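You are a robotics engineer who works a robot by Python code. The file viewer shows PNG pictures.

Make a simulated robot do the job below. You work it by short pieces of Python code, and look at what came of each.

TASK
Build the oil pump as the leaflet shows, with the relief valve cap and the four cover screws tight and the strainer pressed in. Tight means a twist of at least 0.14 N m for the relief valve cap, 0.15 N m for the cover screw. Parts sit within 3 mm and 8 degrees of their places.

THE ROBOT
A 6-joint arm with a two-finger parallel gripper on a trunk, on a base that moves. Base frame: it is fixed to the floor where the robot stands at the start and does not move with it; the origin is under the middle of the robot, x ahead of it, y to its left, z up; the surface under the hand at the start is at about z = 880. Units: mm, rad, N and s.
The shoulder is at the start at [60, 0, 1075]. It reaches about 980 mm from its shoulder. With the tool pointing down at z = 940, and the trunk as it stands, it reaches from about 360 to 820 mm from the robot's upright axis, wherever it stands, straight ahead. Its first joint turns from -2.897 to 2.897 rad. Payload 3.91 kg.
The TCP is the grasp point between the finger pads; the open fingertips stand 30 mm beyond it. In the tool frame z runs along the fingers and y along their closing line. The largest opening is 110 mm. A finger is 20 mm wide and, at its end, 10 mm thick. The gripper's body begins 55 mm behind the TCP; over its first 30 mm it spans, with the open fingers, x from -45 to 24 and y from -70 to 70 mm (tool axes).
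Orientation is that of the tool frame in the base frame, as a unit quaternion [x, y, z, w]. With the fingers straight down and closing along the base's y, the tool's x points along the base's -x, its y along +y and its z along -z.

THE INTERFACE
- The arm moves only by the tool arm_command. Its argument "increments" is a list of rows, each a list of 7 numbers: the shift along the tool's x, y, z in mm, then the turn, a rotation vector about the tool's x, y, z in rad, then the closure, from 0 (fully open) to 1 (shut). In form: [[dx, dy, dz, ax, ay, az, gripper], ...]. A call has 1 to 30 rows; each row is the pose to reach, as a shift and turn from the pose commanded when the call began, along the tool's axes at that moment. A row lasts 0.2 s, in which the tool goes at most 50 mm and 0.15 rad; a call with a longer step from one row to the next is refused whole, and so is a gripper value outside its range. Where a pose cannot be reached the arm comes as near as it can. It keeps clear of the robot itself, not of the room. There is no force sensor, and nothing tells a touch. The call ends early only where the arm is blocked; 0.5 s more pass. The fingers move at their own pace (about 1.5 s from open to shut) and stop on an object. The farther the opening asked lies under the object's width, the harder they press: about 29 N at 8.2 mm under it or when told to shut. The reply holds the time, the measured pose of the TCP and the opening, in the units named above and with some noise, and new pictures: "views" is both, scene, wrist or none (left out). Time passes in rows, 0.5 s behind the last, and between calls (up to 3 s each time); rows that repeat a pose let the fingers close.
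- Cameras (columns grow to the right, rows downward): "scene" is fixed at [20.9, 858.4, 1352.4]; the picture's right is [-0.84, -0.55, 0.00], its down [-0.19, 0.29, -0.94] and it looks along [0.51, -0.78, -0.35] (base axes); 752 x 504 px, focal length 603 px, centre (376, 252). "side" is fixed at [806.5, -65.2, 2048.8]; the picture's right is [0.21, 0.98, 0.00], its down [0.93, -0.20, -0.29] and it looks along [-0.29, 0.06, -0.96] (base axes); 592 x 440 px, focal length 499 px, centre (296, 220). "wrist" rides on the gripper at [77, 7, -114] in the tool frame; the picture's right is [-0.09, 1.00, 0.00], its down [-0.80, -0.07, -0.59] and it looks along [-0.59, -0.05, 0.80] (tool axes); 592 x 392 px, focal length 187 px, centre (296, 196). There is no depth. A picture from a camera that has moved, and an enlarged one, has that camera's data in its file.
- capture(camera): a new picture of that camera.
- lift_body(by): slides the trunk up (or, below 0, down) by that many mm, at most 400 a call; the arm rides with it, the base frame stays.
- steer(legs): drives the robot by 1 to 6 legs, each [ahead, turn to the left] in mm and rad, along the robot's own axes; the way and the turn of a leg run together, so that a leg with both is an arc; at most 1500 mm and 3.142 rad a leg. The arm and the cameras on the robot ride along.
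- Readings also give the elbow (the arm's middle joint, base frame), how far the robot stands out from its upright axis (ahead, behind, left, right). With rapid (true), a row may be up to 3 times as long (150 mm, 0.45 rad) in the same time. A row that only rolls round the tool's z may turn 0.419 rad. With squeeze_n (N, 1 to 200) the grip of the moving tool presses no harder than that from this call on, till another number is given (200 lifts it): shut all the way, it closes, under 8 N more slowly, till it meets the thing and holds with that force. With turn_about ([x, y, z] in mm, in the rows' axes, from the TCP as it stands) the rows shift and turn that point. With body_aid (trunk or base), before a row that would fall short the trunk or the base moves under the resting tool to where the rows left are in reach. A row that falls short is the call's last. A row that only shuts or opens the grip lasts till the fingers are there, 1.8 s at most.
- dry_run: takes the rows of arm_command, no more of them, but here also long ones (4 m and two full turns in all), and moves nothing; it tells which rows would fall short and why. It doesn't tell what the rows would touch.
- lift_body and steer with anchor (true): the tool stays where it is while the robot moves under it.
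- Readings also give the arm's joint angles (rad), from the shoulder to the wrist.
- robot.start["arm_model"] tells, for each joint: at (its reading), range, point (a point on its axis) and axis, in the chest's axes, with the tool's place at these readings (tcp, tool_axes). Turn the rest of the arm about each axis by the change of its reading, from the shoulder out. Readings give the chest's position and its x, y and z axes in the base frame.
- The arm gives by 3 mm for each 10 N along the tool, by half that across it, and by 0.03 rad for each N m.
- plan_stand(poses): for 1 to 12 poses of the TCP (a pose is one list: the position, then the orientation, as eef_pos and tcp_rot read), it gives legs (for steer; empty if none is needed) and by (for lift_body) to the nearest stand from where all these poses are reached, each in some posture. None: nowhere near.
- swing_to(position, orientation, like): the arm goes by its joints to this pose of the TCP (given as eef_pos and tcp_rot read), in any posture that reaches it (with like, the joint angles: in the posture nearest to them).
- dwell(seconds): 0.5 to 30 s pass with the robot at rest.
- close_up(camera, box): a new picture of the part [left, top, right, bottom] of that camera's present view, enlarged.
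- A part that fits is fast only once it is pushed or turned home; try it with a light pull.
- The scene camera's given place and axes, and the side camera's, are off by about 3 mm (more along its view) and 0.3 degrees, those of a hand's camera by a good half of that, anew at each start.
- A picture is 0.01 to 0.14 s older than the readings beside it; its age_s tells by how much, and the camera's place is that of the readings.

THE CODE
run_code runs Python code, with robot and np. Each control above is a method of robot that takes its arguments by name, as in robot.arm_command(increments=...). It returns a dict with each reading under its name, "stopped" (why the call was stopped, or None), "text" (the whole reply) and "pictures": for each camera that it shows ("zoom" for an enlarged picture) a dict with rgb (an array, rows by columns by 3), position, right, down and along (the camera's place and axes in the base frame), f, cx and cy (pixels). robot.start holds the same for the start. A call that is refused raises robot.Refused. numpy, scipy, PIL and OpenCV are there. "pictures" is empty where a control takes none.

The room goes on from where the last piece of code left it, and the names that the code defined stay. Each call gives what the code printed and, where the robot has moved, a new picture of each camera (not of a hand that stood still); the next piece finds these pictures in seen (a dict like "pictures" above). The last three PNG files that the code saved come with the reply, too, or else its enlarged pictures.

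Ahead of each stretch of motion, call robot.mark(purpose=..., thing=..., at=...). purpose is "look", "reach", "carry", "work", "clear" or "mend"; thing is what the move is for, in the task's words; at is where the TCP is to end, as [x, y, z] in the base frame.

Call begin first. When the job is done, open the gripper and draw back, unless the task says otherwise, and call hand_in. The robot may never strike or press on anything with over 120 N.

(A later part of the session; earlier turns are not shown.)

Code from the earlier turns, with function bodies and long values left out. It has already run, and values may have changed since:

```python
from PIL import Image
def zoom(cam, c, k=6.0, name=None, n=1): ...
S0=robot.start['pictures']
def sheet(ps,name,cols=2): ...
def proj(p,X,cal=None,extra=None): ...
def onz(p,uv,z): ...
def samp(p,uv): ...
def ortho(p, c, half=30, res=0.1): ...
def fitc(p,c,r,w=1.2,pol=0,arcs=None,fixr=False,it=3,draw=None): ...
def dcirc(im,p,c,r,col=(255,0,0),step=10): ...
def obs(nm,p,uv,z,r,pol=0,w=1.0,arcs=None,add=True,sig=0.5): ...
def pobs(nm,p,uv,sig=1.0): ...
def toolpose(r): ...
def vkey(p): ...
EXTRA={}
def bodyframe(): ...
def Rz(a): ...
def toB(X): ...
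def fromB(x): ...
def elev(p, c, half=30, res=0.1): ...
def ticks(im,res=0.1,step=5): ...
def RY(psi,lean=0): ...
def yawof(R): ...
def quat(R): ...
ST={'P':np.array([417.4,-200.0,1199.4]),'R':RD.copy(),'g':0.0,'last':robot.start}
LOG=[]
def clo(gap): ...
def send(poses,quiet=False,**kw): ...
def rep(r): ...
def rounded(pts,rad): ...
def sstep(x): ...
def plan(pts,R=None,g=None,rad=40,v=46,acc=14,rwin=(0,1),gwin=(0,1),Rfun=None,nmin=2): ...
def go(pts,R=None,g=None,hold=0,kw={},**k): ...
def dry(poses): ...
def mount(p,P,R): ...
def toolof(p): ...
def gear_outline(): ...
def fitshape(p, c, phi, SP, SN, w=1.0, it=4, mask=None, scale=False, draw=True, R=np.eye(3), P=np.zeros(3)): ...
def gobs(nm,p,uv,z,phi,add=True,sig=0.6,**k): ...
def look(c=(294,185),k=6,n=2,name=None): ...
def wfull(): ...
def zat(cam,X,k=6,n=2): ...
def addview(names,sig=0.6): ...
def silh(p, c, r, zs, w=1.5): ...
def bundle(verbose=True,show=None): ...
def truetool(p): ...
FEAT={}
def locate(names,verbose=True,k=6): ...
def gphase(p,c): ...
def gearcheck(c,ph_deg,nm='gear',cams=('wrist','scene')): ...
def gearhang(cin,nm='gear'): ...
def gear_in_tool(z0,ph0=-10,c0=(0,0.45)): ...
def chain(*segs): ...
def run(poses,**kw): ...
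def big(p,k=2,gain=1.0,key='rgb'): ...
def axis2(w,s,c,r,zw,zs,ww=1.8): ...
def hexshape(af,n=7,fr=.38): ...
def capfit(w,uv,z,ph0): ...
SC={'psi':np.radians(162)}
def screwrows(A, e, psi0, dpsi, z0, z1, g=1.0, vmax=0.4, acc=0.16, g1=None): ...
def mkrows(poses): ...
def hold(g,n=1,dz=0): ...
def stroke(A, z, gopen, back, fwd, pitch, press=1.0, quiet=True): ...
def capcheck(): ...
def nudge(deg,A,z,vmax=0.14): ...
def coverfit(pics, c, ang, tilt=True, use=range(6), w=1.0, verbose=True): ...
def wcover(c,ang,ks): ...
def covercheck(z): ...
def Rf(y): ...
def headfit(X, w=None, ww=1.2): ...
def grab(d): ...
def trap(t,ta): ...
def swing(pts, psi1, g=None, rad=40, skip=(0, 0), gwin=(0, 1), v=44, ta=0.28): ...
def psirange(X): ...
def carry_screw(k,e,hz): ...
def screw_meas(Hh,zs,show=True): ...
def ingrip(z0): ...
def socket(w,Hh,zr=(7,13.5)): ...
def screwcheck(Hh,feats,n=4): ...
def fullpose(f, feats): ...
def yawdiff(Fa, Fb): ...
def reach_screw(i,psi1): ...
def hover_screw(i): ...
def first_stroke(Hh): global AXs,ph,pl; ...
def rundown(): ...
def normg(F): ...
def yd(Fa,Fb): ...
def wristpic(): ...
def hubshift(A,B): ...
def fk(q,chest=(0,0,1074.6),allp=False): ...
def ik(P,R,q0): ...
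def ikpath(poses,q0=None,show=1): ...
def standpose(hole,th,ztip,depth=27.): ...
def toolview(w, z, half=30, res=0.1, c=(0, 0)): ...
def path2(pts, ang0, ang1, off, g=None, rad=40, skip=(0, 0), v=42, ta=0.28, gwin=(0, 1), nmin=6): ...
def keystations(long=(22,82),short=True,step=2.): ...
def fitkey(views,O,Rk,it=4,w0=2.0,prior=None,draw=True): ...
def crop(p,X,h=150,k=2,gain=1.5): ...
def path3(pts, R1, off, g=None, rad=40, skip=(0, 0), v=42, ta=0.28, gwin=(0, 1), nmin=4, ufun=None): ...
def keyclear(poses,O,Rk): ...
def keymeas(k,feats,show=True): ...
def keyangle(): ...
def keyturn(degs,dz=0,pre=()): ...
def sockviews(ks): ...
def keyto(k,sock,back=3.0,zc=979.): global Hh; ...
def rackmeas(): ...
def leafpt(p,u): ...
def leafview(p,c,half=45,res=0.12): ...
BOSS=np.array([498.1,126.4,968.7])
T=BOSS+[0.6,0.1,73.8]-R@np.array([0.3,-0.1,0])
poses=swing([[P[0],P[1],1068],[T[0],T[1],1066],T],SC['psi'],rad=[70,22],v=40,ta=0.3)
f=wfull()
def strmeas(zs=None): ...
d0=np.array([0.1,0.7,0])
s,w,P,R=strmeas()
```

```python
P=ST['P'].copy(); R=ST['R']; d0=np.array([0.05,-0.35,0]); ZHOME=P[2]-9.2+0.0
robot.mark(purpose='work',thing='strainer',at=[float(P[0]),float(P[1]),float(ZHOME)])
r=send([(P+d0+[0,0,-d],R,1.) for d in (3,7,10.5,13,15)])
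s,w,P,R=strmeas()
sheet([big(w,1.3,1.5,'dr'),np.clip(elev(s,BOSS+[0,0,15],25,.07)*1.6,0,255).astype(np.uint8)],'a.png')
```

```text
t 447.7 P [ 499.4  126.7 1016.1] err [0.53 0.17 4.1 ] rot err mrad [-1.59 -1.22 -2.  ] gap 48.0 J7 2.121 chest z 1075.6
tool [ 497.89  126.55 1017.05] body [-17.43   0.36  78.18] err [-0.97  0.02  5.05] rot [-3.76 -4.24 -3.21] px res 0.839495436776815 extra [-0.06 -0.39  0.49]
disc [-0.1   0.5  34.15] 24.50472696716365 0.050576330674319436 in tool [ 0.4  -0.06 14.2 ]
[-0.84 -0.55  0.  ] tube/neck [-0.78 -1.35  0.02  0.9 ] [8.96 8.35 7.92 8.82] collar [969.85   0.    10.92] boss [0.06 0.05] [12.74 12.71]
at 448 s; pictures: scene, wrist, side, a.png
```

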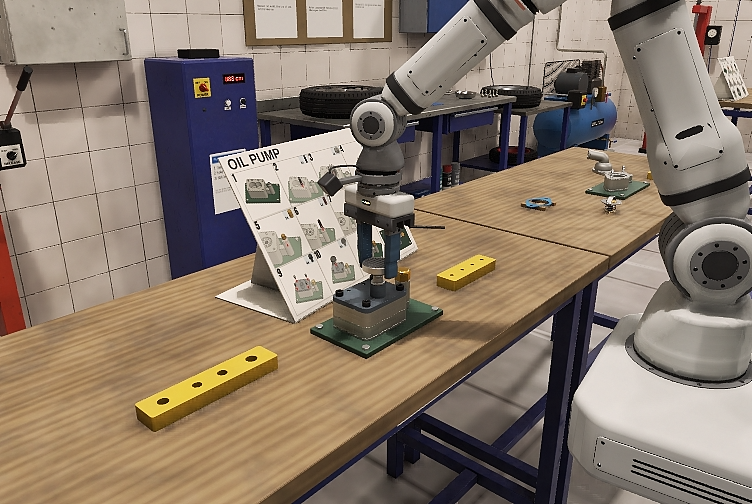

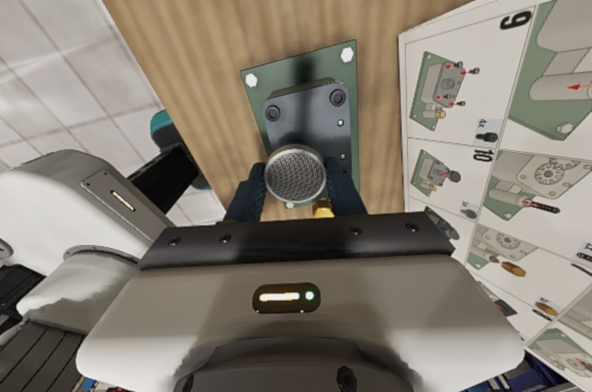

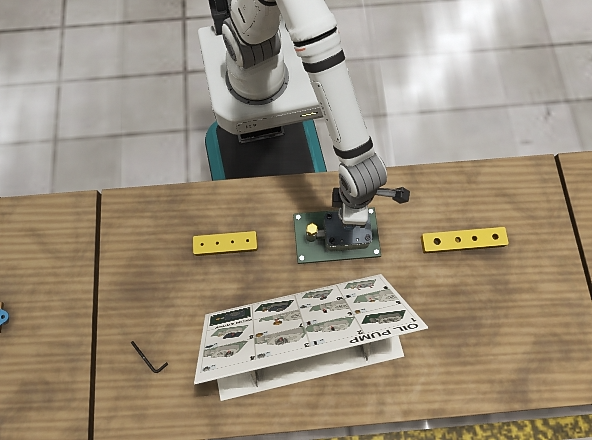

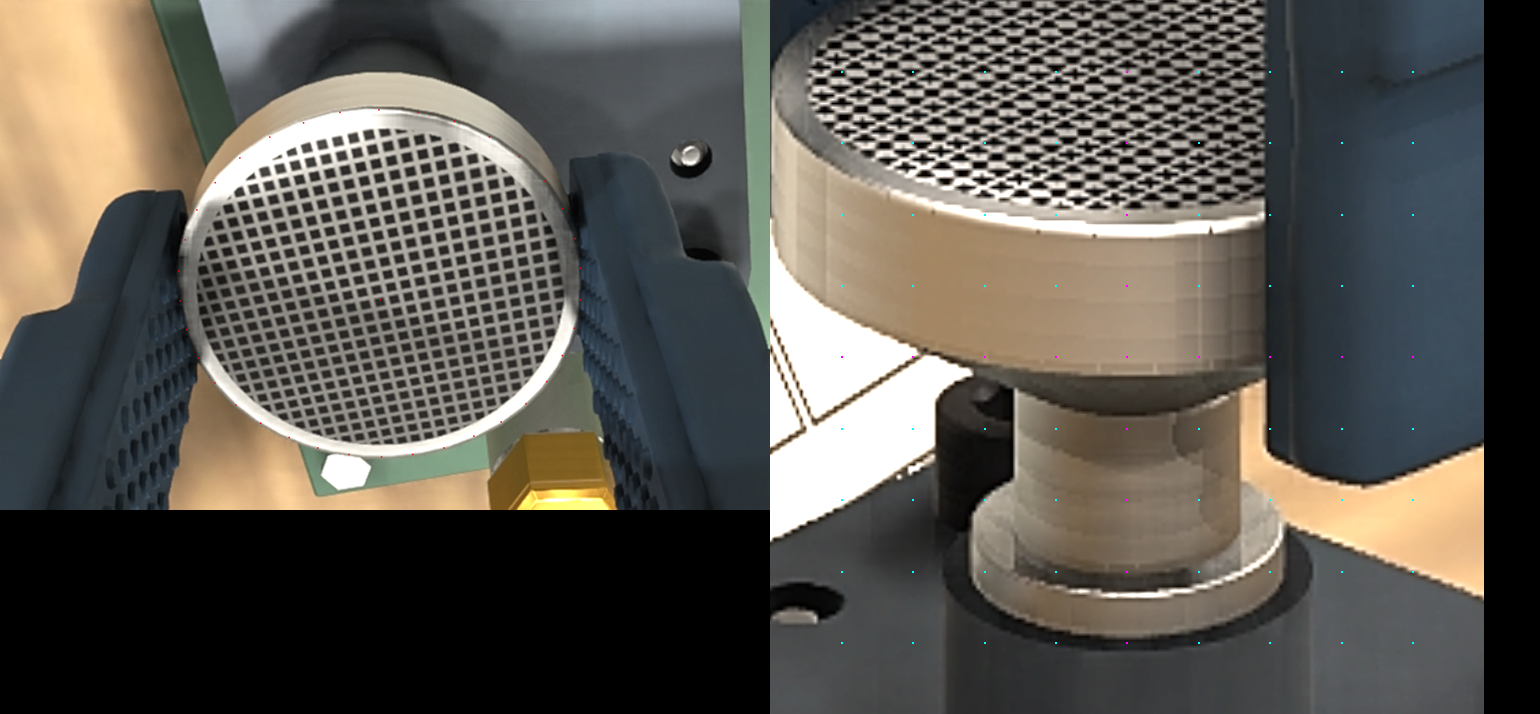

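```python
SA=elev(s,BOSS+[0,0,4],16,.04)
P=ST['P'].copy(); R=ST['R']
r=send([(np.r_[P[:2],z],R,1.) for z in (ZHOME-2,ZHOME+1.5,ZHOME+3.2)])
s,w,P,R=strmeas()
sheet([np.clip(SA*1.6,0,255).astype(np.uint8),np.clip(elev(s,BOSS+[0,0,4],16,.04)*1.6,0,255).astype(np.uint8)],'a.png')
```

```text
t 448.9 P [ 498.8  126.6 1022.5] err [-0.07  0.07  1.5 ] rot err mrad [-2.8   0.37 -2.  ] gap 48.0 J7 2.121 chest z 1075.9
tool [ 498.5   126.43 1022.13] body [-16.82   0.32  83.27] err [-0.37 -0.1   1.13] rot [-1.51 -0.54 -2.63] px res 0.9023106312736786 extra [-0.38  0.15  0.34]
disc [ 0.41  0.42 39.23] 24.49260117096434 0.0412461905654915 in tool [ 0.4 -0.1 14.2]
[-0.84 -0.55  0.  ] tube/neck [-0.23 -0.21 -0.32  0.53] [7.95 7.95 7.96 8.71] collar [974.93  -0.34  10.98] boss [0.04 0.04] [12.74 12.7 ]
at 449 s; pictures: scene, wrist, side, a.png
```

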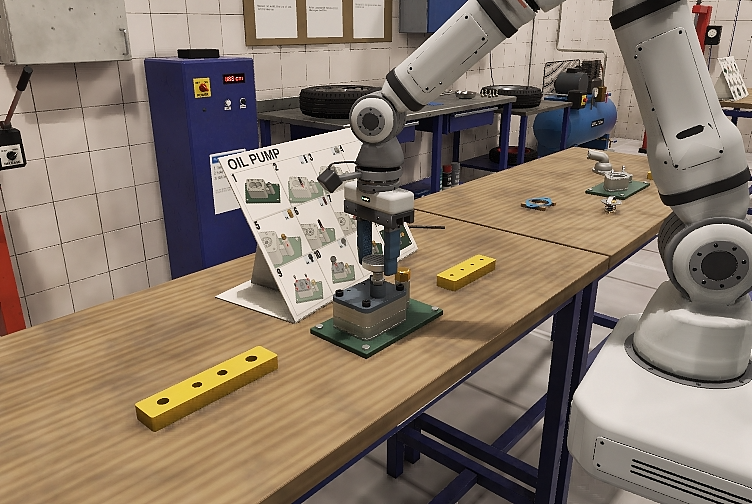

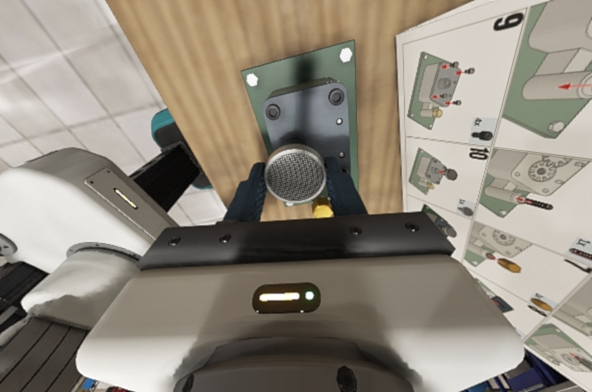

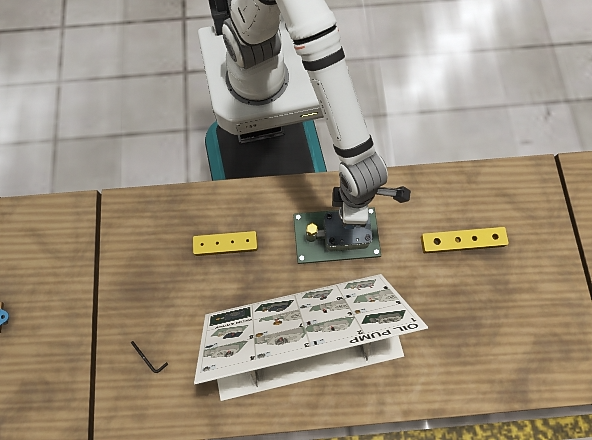

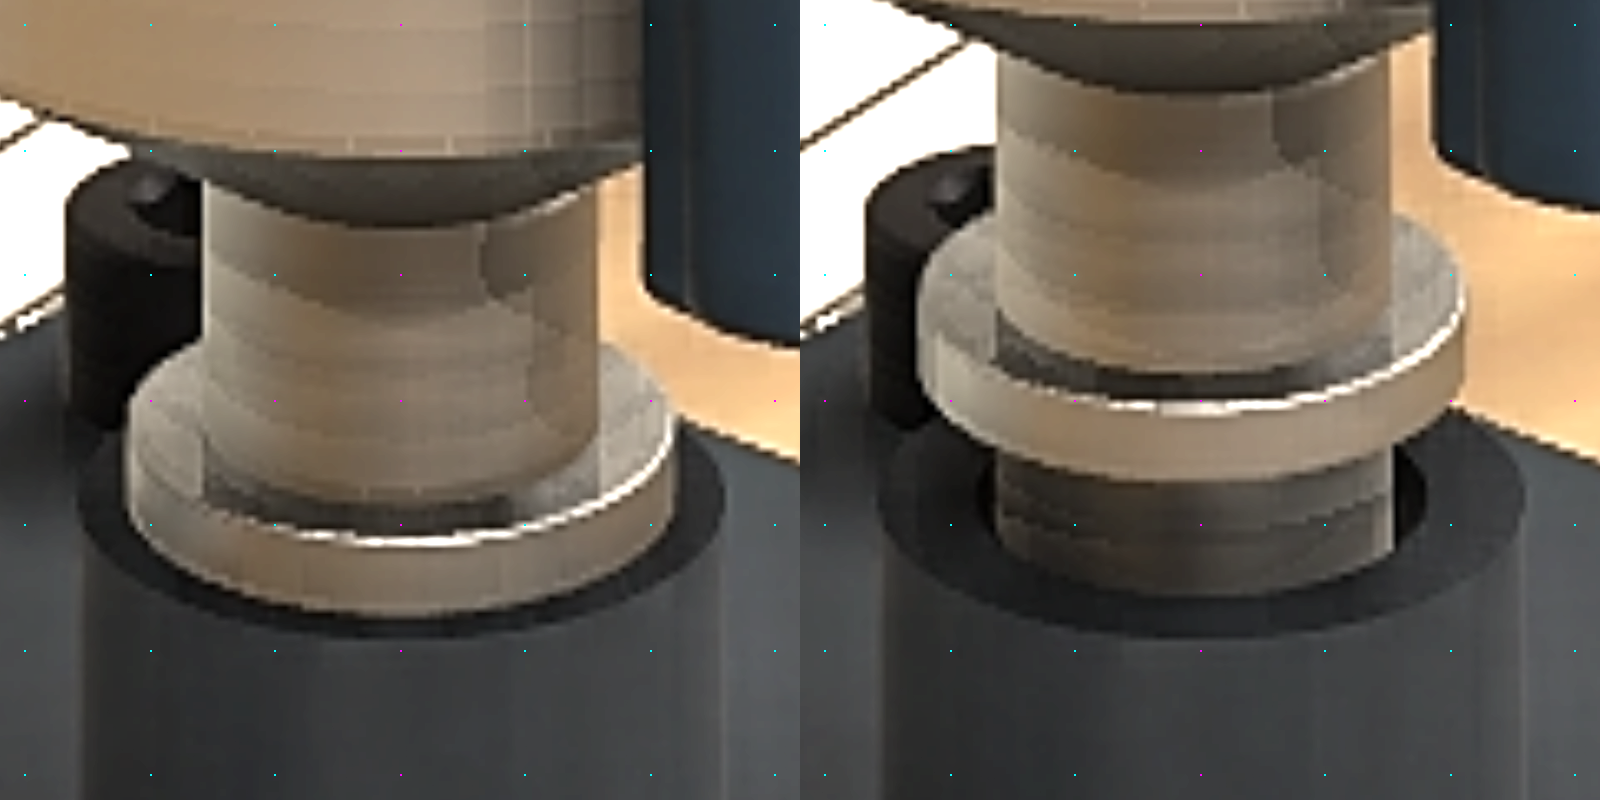

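```python
P=ST['P'].copy(); R=ST['R']
robot.mark(purpose='work',thing='strainer',at=[float(P[0]),float(P[1]),float(ZHOME)])
r=send([(np.r_[P[:2],z],R,1.) for z in (ZHOME+0.5,ZHOME-3,ZHOME-7,ZHOME-10,ZHOME-12,ZHOME-12)])
P_,R_=locate(['h0','h3','c4']); s=zat('scene',BOSS+[0,0,25],6,n=4)
sheet([np.clip(SA*1.6,0,255).astype(np.uint8),np.clip(elev(s,BOSS+[0,0,4],16,.04)*1.6,0,255).astype(np.uint8)],'a.png')
for P_,R_,r_ in LOG[:45]: print(r_['t'],np.round(P_,1),r_['eef_pos'],r_['finger_gap'],r_['chest position'][2])
```

```text
t 450.2 P [ 498.6  126.7 1015.9] err [-0.27  0.17 10.1 ] rot err mrad [ 0.48 -7.2  -6.39] gap 48.1 J7 2.122 chest z 1076.5
tool [ 497.99  126.5  1016.75] body [-17.33   0.32  77.88] err [-0.88 -0.04 10.95] rot [-0.38 -6.06 -5.85] px res 0.9379385789054595 extra [-0.28  0.1   0.08]
4.3 [596.4 415.9 968. ] [597.9, 415.1, 969.1] 23.7 1075.5
6.5 [595.8 417.9 942.5] [596.5, 417.9, 944.0] 10.9 1075.4
9.6 [ 512.8  107.9 1010. ] [512.5, 108.5, 1009.0] 10.9 1075.5
11.3 [513.2 108.3 970. ] [513.0, 107.8, 969.8] 10.9 1075.4
12.5 [513.5 108.3 955. ] [513.4, 107.9, 957.1] 10.9 1075.6
13.4 [513.5 108.9 957.3] [513.6, 108.3, 956.7] 13.8 1075.4
15.7 [485.3 297.3 925.8] [484.5, 297.0, 934.3] 49.6 1075.2
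16.8 [485.3 297.3 945. ] [485.2, 296.4, 943.8] 50.4 1075.1
18.3 [452.4 349.8 942. ] [452.1, 347.8, 940.3] 50.4 1075.1
20.3 [452.4 351.3 927.4] [452.9, 350.9, 924.9] 36.9 1075.2
23.5 [513.  107.9 988.7] [513.6, 109.0, 987.3] 36.9 1075.1
24.9 [512.8 108.  981.2] [514.3, 108.0, 978.6] 36.9 1075.1
26.3 [512.8 108.  970.2] [515.2, 107.6, 969.2] 36.9 1075.1
28.2 [512.8 108.  985.2] [513.2, 108.9, 984.4] 49.5 1075.1
31.4 [602.5 467.3 965. ] [602.3, 466.9, 963.3] 49.5 1075.2
33.8 [603.  467.2 948. ] [602.9, 467.3, 946.3] 36.8 1075.1
38.1 [515.7 139.6 987. ] [517.0, 140.6, 986.6] 36.8 1075.1
39.1 [515.5 138.8 984.6] [514.9, 140.8, 983.8] 36.8 1075.1
40.1 [516.2 139.3 980.1] [516.9, 140.5, 980.1] 36.8 1075.1
41.6 [515.9 139.  969.5] [517.4, 138.4, 970.1] 36.8 1075.1
43.5 [515.9 139.  989.5] [516.4, 138.2, 989.0] 47.9 1075.1
46.6 [ 390.5 -116.4  940. ] [390.8, -117.1, 938.9] 27.7 1075.1
48.6 [ 390.5 -115.9  922.5] [390.5, -116.1, 922.3] 12.3 1075.1
51.8 [504.4  40.8 997.2] [504.4, 40.5, 997.0] 12.2 1075.1
53.5 [504.2  41.1 981.9] [503.5, 41.7, 981.9] 12.3 1075.2
54.2 [504.2  41.1 981.9] [503.7, 41.4, 982.3] 20.5 1075.1
58.2 [590.5 378.2 961. ] [591.9, 377.6, 959.7] 20.5 1075.1
60.8 [590.3 378.2 944. ] [591.7, 376.7, 942.7] 12.2 1075.2
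64.3 [ 504.    40.7 1017.9] [503.1, 41.4, 1017.8] 12.1 1075.1
66.5 [504.5  40.2 981.6] [505.1, 40.5, 981.1] 12.1 1075.1
67.2 [504.5  40.2 981.6] [505.2, 40.5, 980.9] 21.9 1075.1
71.2 [ 419.3 -400.2  939. ] [418.6, -402.4, 938.3] 40.2 1075.1
73.2 [ 418.8 -399.8  917. ] [417.3, -401.6, 916.1] 23.2 1075.1
77.8 [504.6  40.5 995.4] [504.4, 39.3, 995.0] 23.2 1075.1
79.2 [505.6  40.8 983.9] [505.5, 40.8, 983.0] 23.6 1075.1
80.2 [505.6  41.  979.4] [505.5, 40.8, 983.0] 23.5 1075.0
82.6 [503.   41.  980.3] [504.0, 40.5, 982.1] 23.5 1074.9
84.7 [505.6  41.5 981. ] [506.1, 41.6, 981.8] 23.5 1076.4
89.5 [504.4  40.8 982.6] [504.3, 40.7, 982.8] 23.5 1076.3
93.0 [504.4  40.8 980.4] [505.2, 41.5, 982.1] 23.5 1076.3
98.3 [504.4  40.8 981.2] [503.8, 41.3, 979.8] 23.5 1076.3
101.9 [504.4  40.8 979. ] [504.5, 40.4, 979.9] 23.5 1076.4
107.4 [504.4  40.8 979.8] [504.4, 40.4, 979.3] 23.5 1076.3
109.8 [504.4  40.8 978.6] [503.7, 41.1, 979.5] 23.5 1076.4
111.2 [504.4  40.8 978.6] [504.0, 41.1, 978.2] 25.7 1076.4
at 450 s; pictures: scene, wrist, side, a.png
```

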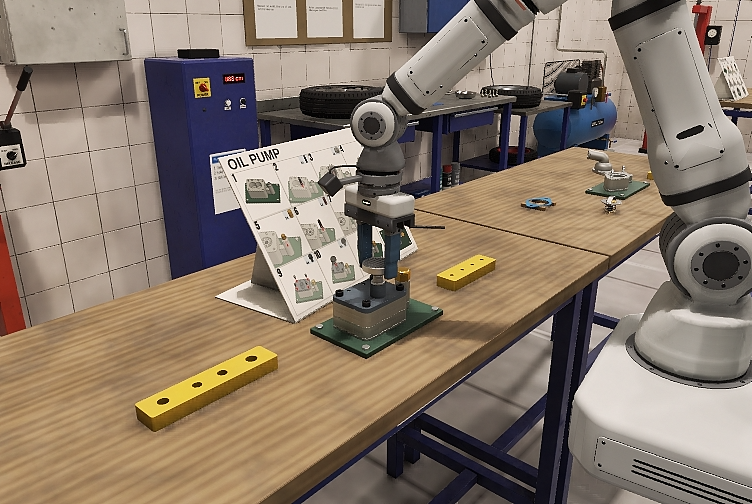

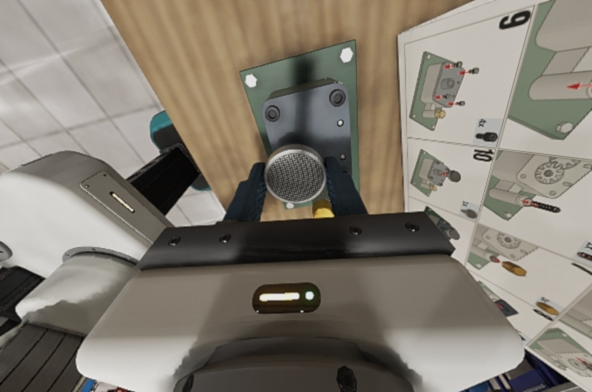

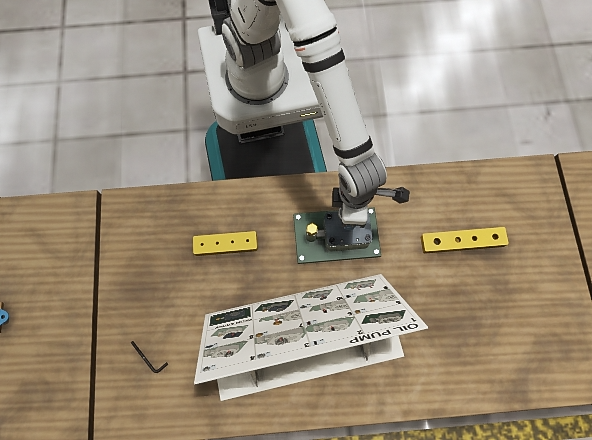

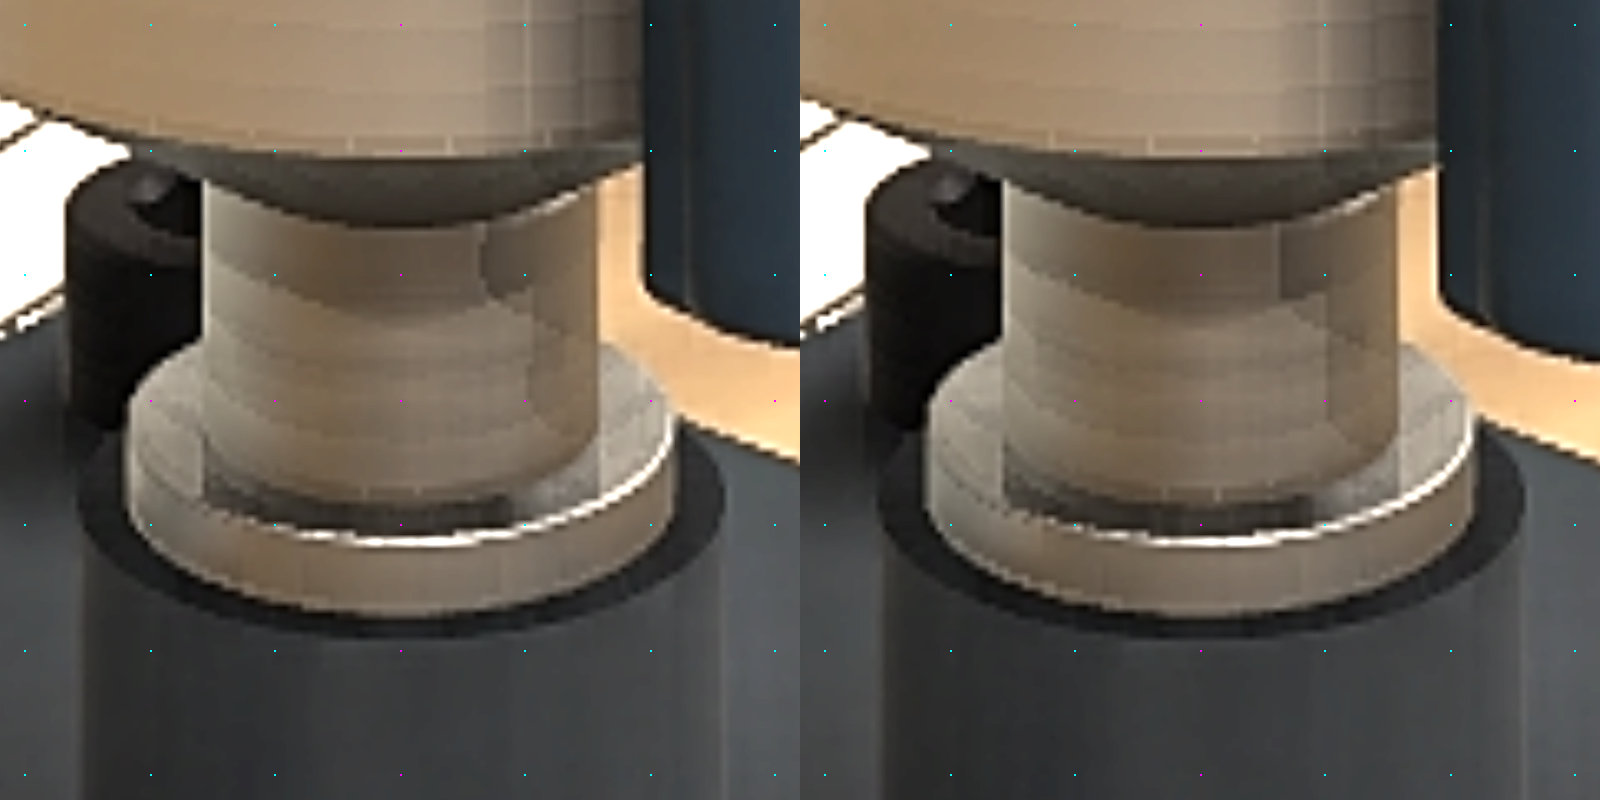

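```python
P=ST['P'].copy(); R=ST['R']
r=send([(np.r_[P[:2],z],R,1.) for z in (ZHOME-8,ZHOME-4,ZHOME-1.6,ZHOME-0.4)])
P_,R_=locate(['h0','h3','c4']); s=zat('scene',BOSS+[0,0,25],6,n=4)
sheet([np.clip(SA*1.6,0,255).astype(np.uint8),np.clip(elev(s,BOSS+[0,0,4],16,.04)*1.6,0,255).astype(np.uint8)],'a.png')
```

```text
t 451.1 P [ 498.7  126.7 1015.8] err [-0.17  0.17 -1.6 ] rot err mrad [ 0.85 -4.39 -4.8 ] gap 48.0 J7 2.121 chest z 1074.0
tool [ 498.06  126.49 1016.62] body [-17.26   0.32  77.75] err [-0.81 -0.04 -0.78] rot [-0.31 -4.75 -5.42] px res 0.8873012601856658 extra [-0.19  0.2   0.02]
at 451 s; pictures: scene, wrist, side, a.png
```

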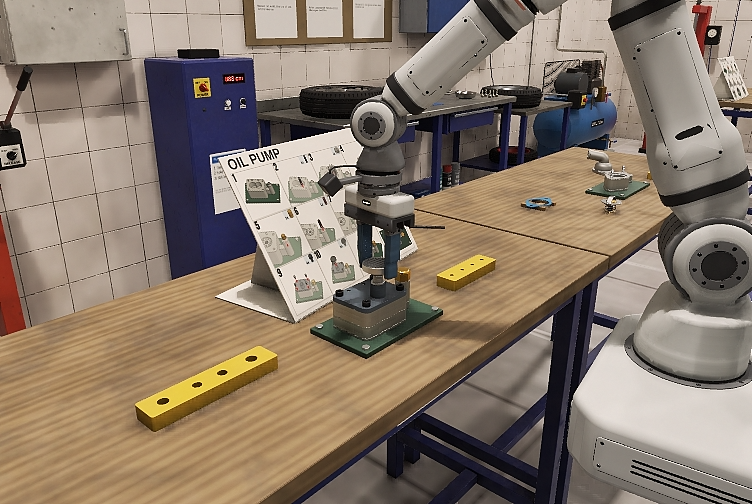

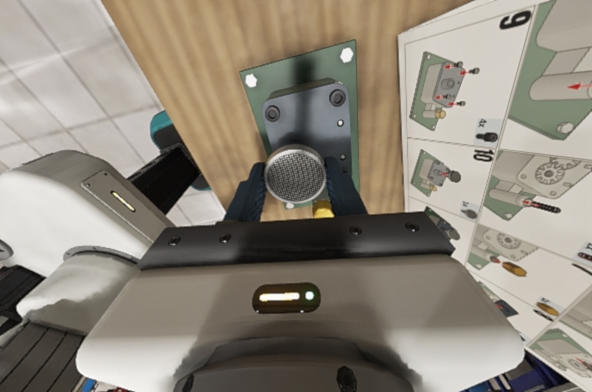

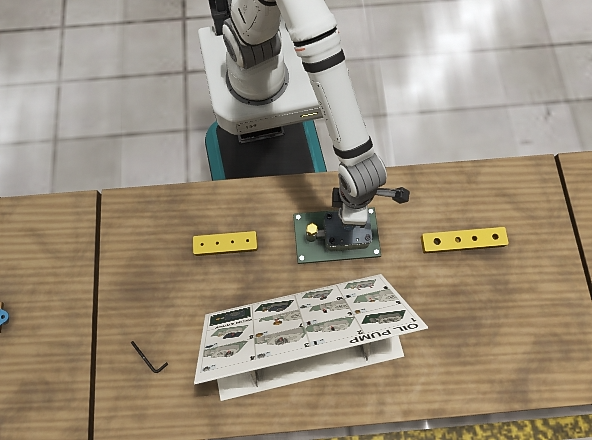

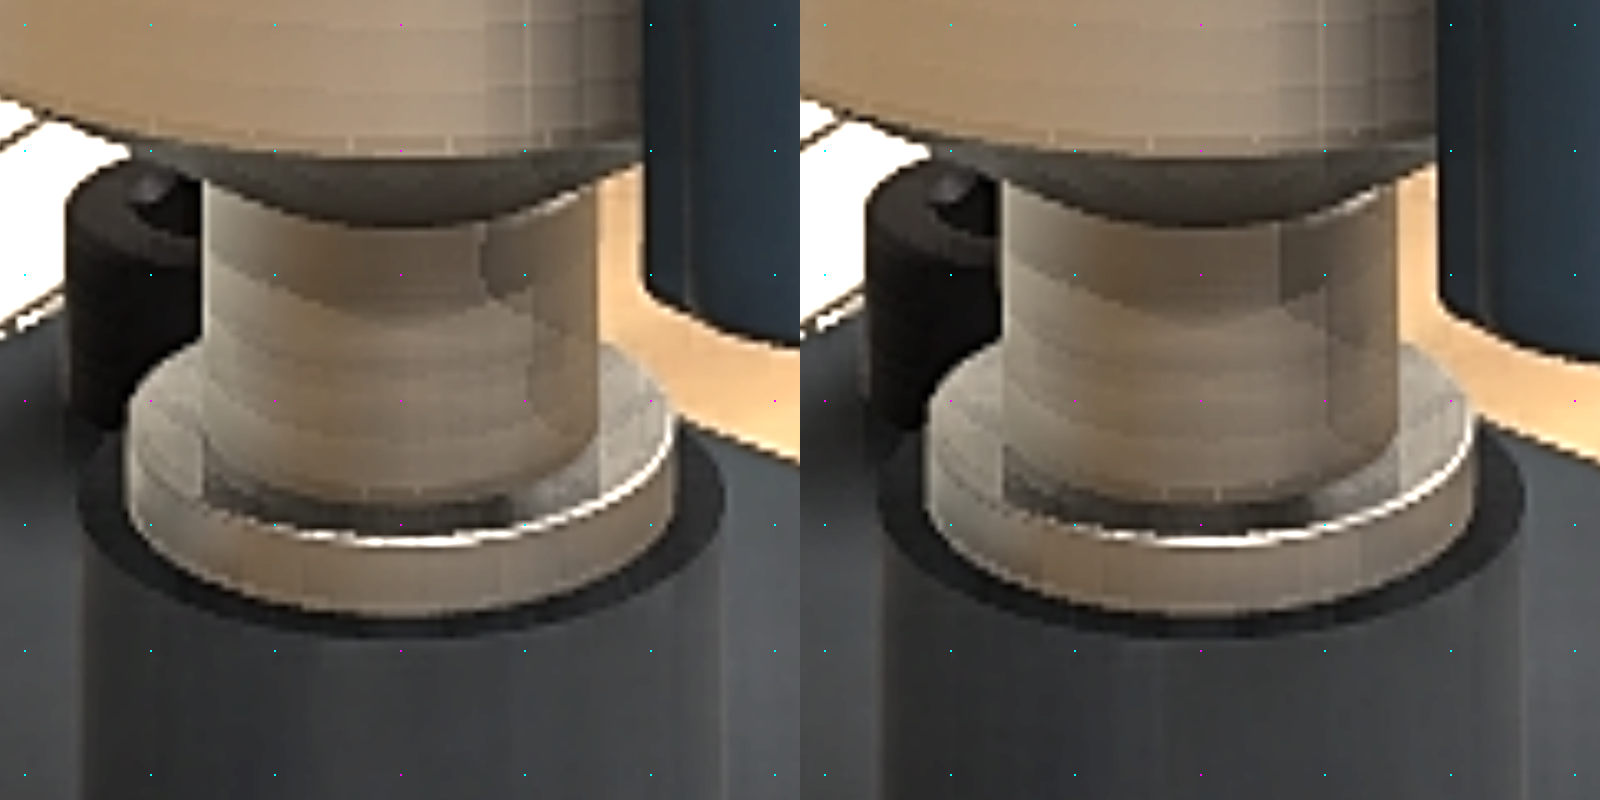

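```python
P=ST['P'].copy(); R=ST['R']
r=send([(P+[0,0,d],R,1.) for d in (0.8,1.5)])
P_,R_=locate(['h0','h3','c4']); s=zat('scene',BOSS+[0,0,25],6,n=4); Fa=wfull()
sheet([np.clip(SA*1.6,0,255).astype(np.uint8),np.clip(elev(s,BOSS+[0,0,4],16,.04)*1.6,0,255).astype(np.uint8)],'a.png')
```

```text
t 451.6 P [ 498.7  126.7 1015.8] err [-0.17  0.17 -3.1 ] rot err mrad [ 0.85 -4.39 -4.8 ] gap 48.0 J7 2.122 chest z 1074.2
tool [ 498.05  126.52 1016.6 ] body [-17.28   0.35  77.73] err [-0.82 -0.01 -2.3 ] rot [-1.75 -4.63 -4.89] px res 0.9015226345072165 extra [-0.23  0.11 -0.01]
at 452 s; pictures: scene, wrist, side, a.png
```

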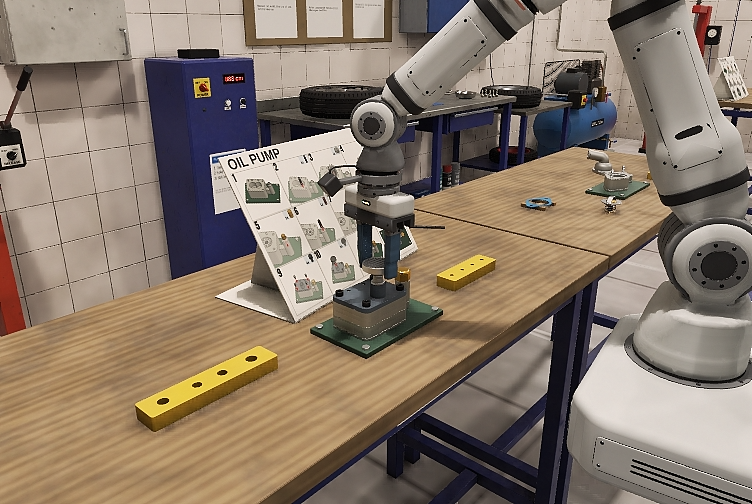

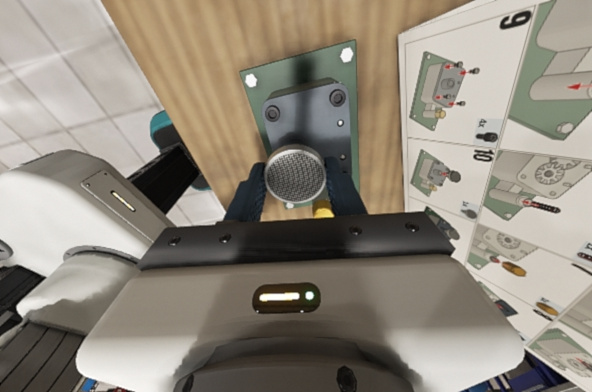

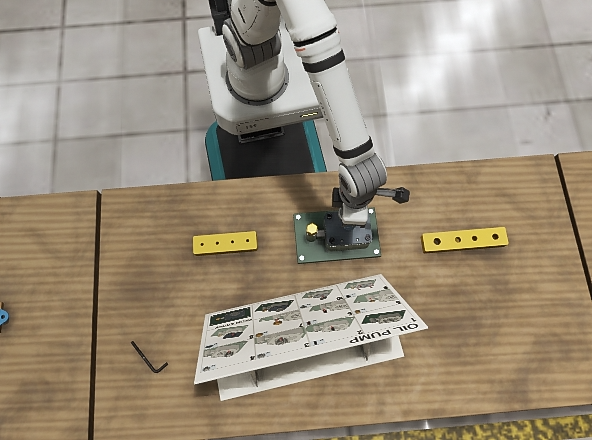

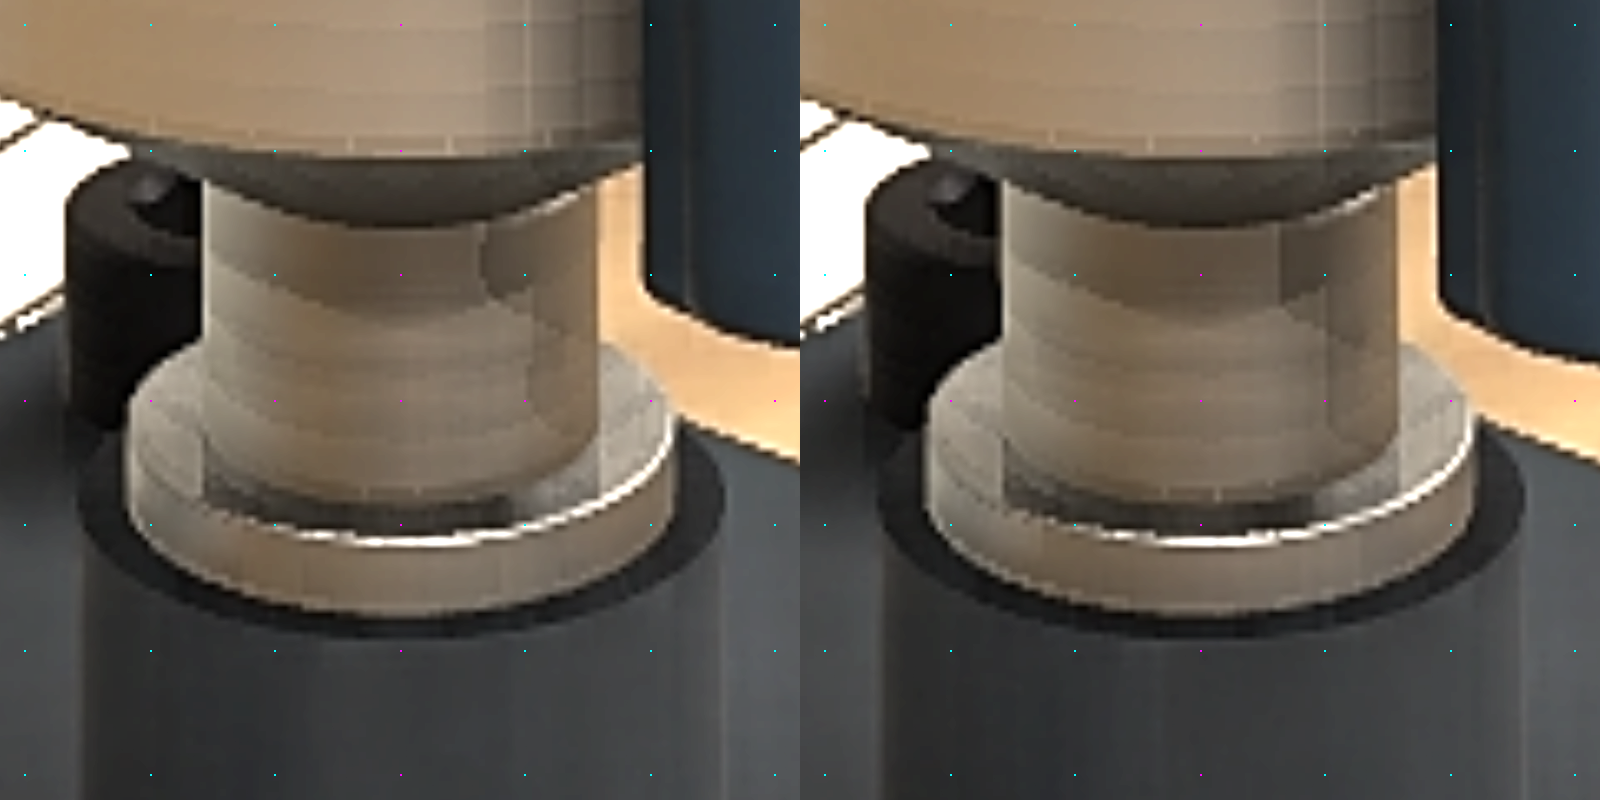

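```python
P=ST['P'].copy(); R=ST['R']
robot.mark(purpose='clear',thing='strainer',at=[float(P[0]),float(P[1]),1100.])
r=send([(P,R,clo(66))]*2)
P_,R_=locate(['h0','h3','c4']); s=zat('scene',BOSS+[0,0,25],6,n=4)
sheet([np.clip(SA*1.6,0,255).astype(np.uint8),np.clip(elev(s,BOSS+[0,0,4],16,.04)*1.6,0,255).astype(np.uint8)],'a.png')
```

```text
t 453.0 P [ 499.2  127.2 1018.6] err [ 0.33  0.67 -0.3 ] rot err mrad [-0.74 -5.61  2.39] gap 66.1 J7 2.114 chest z 1074.4
tool [ 498.53  126.59 1019.51] body [-16.81   0.49  80.64] err [-0.34  0.06  0.61] rot [-0.81 -6.13  4.46] px res 0.8565870985945594 extra [ 0.1   0.72 -0.59]
at 453 s; pictures: scene, wrist, side, a.png
```

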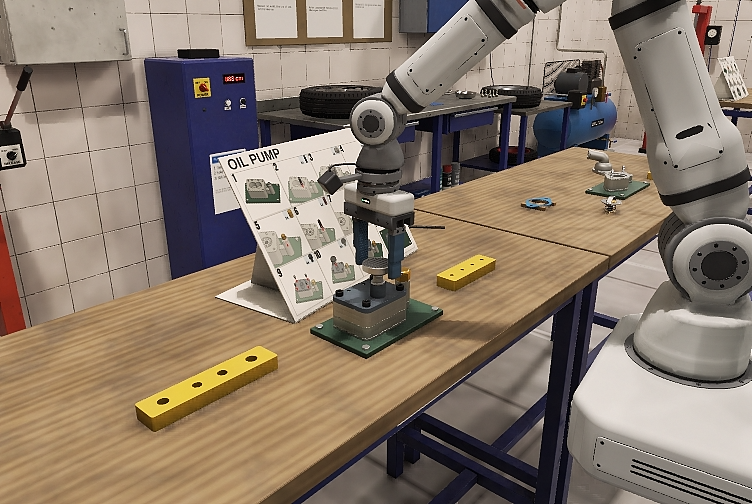

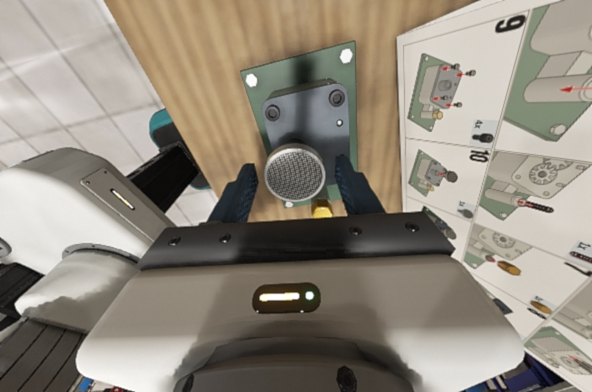

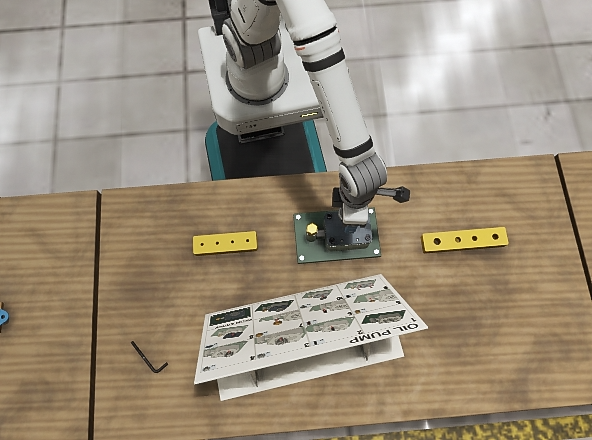

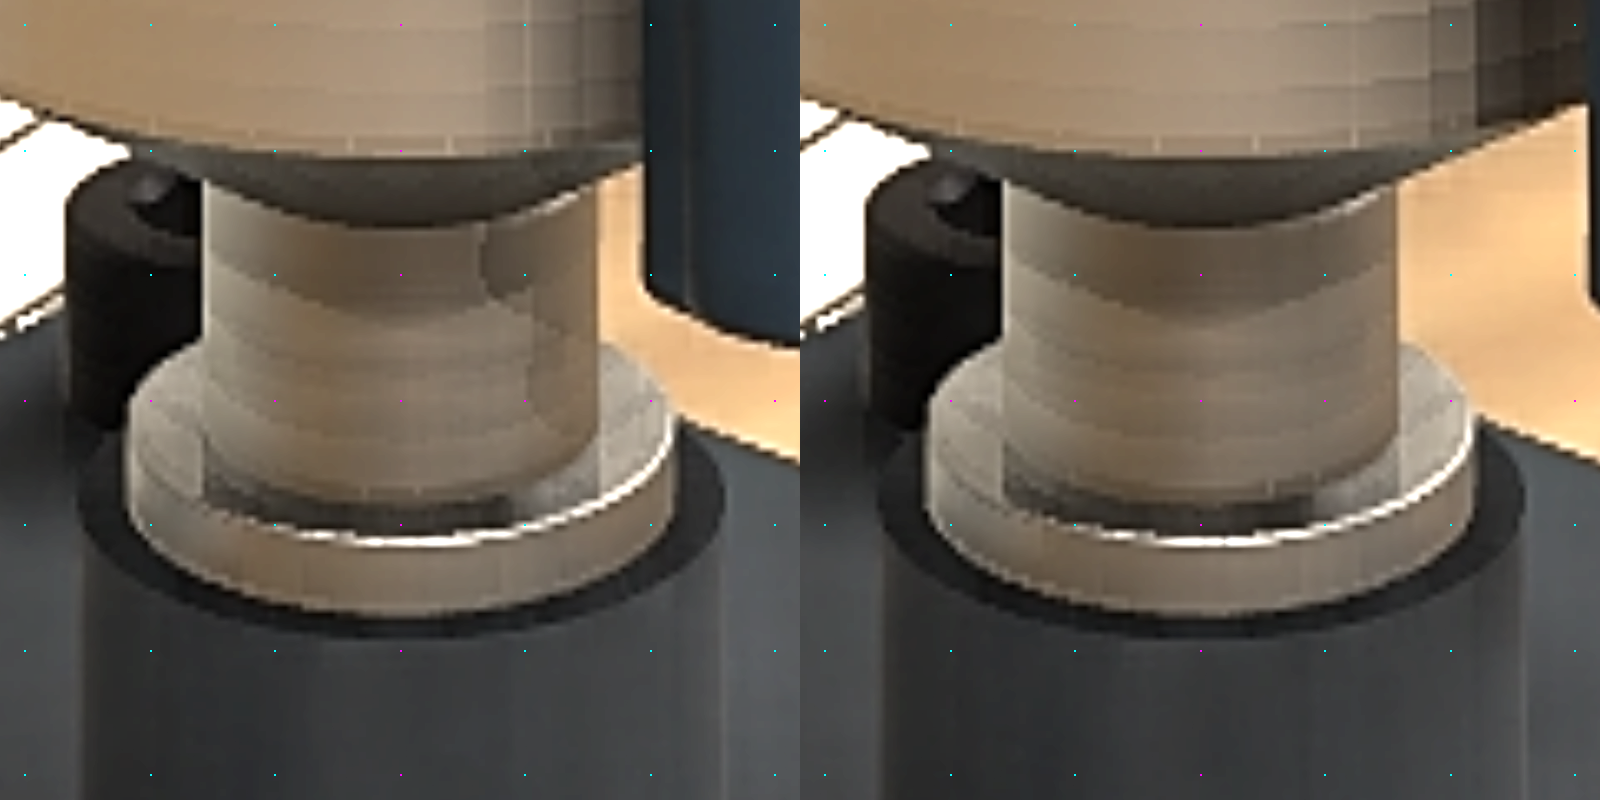

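```python
P=ST['P'].copy()
T=np.array([450,20,1130.])
robot.mark(purpose='clear',thing='strainer',at=[float(x) for x in T])
poses=swing([[P[0],P[1],1110],T],SC['psi'],g=clo(80),rad=[40],gwin=(0.3,0.9),v=40,ta=0.35)
r=run(poses)
s=zat('scene',BOSS+[10,-20,-20],5,n=3); sd=zat('side',BOSS+[15,-15,-20],5,n=3)
sheet([s['rgb'],sd['rgb']],'a.png')
a=robot.capture(camera='side')['pictures']['side']['rgb']; b=robot.capture(camera='scene')['pictures']['scene']['rgb']
sheet([S0['side']['rgb'],a,S0['scene']['rgb'],b],'b.png')
```

```text
t 455.1 P [ 450.1   21.9 1129.4] err [ 0.1  1.9 -0.6] rot err mrad [1.96 4.02 0.81] gap 79.3 J7 1.885 chest z 1074.3
at 455 s; pictures: scene, wrist, side, a.png, b.png
```

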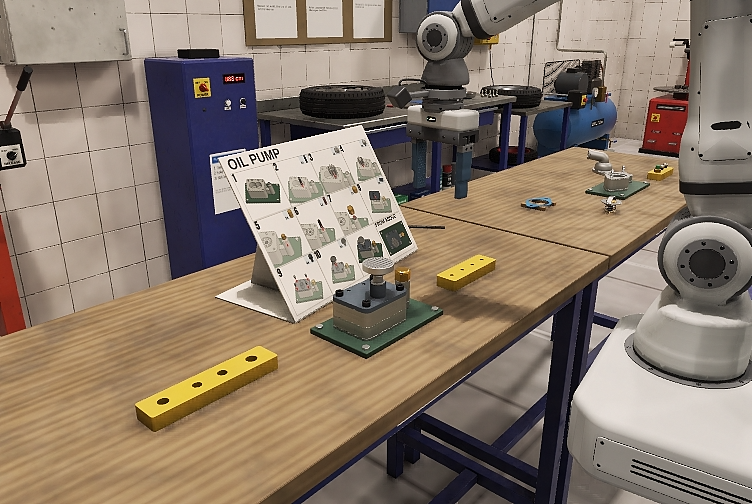

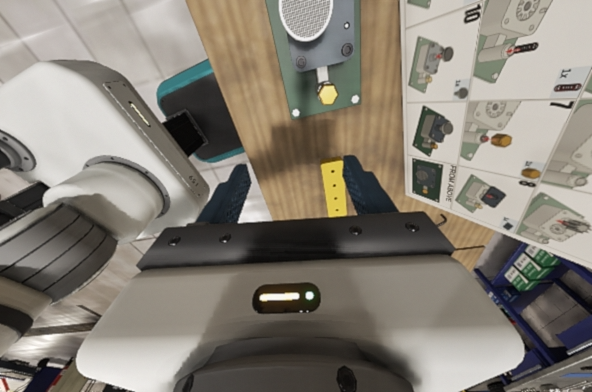

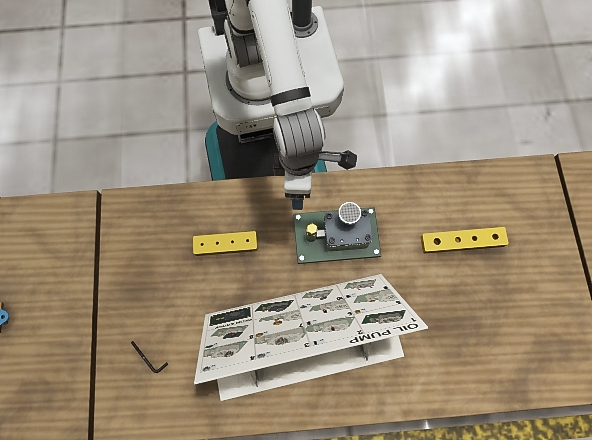

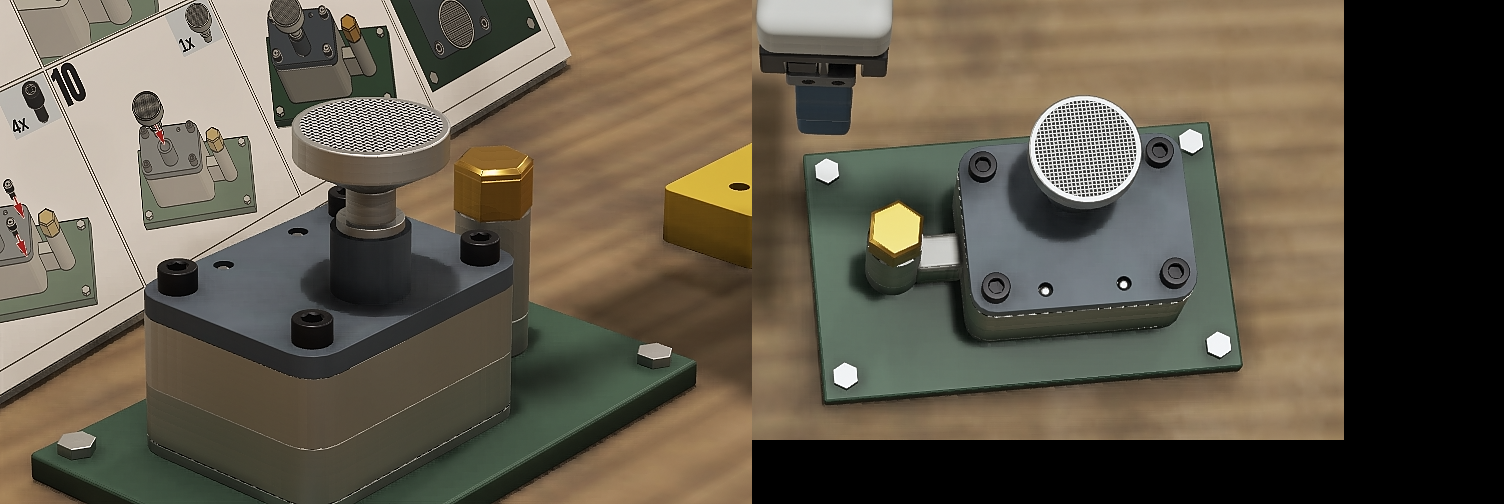

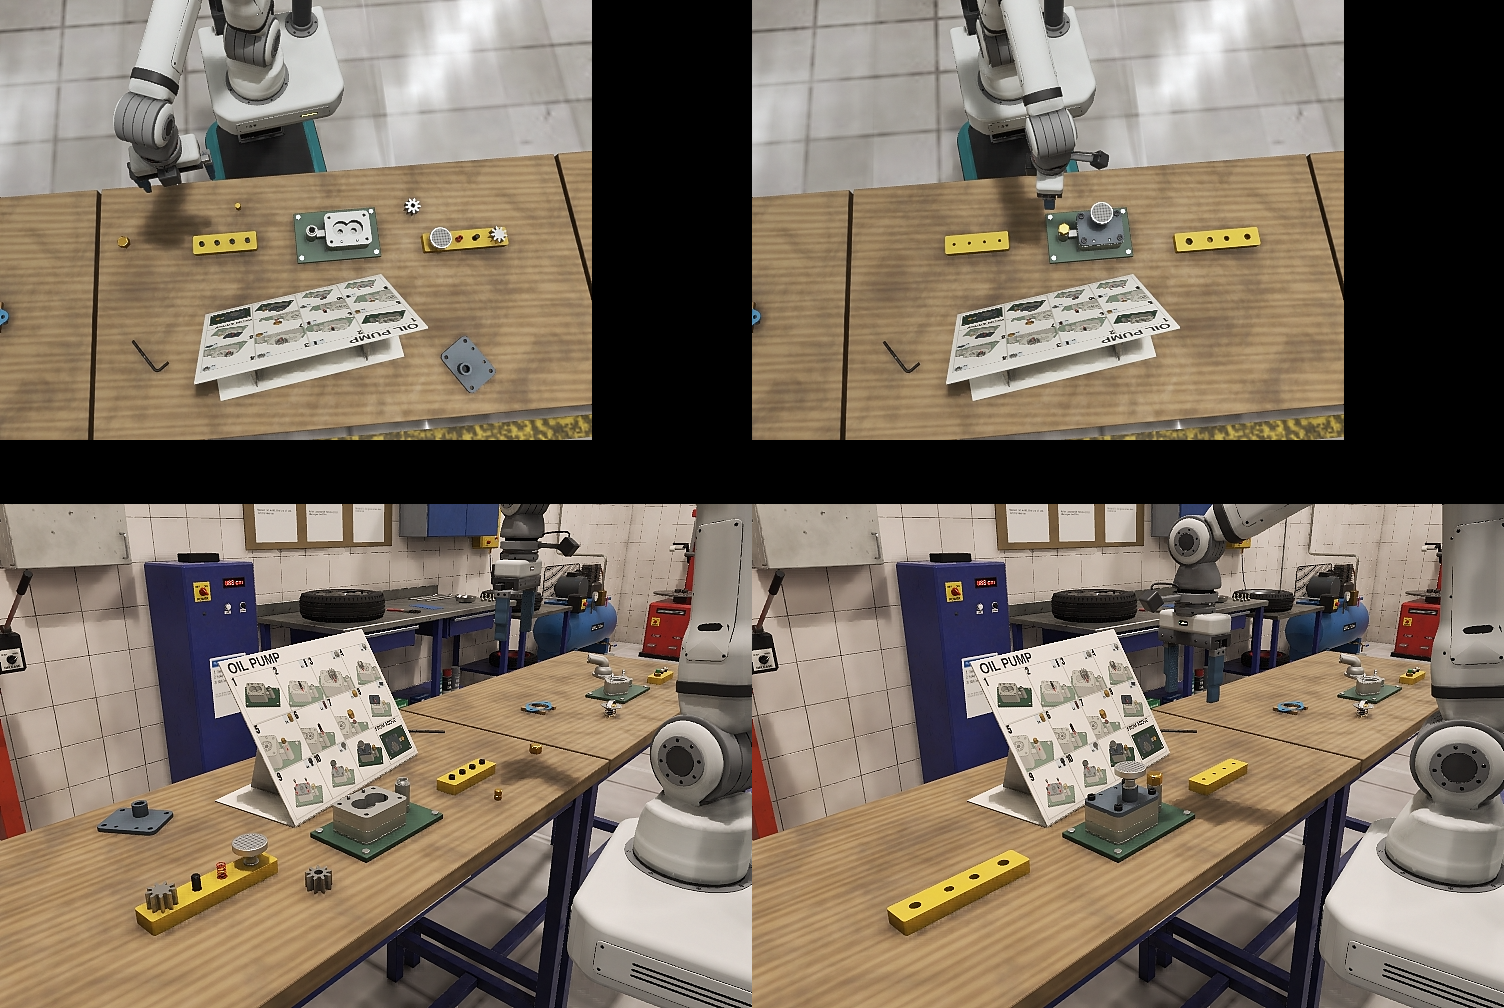

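Request:
hand_in()

```text
Handed in.
```

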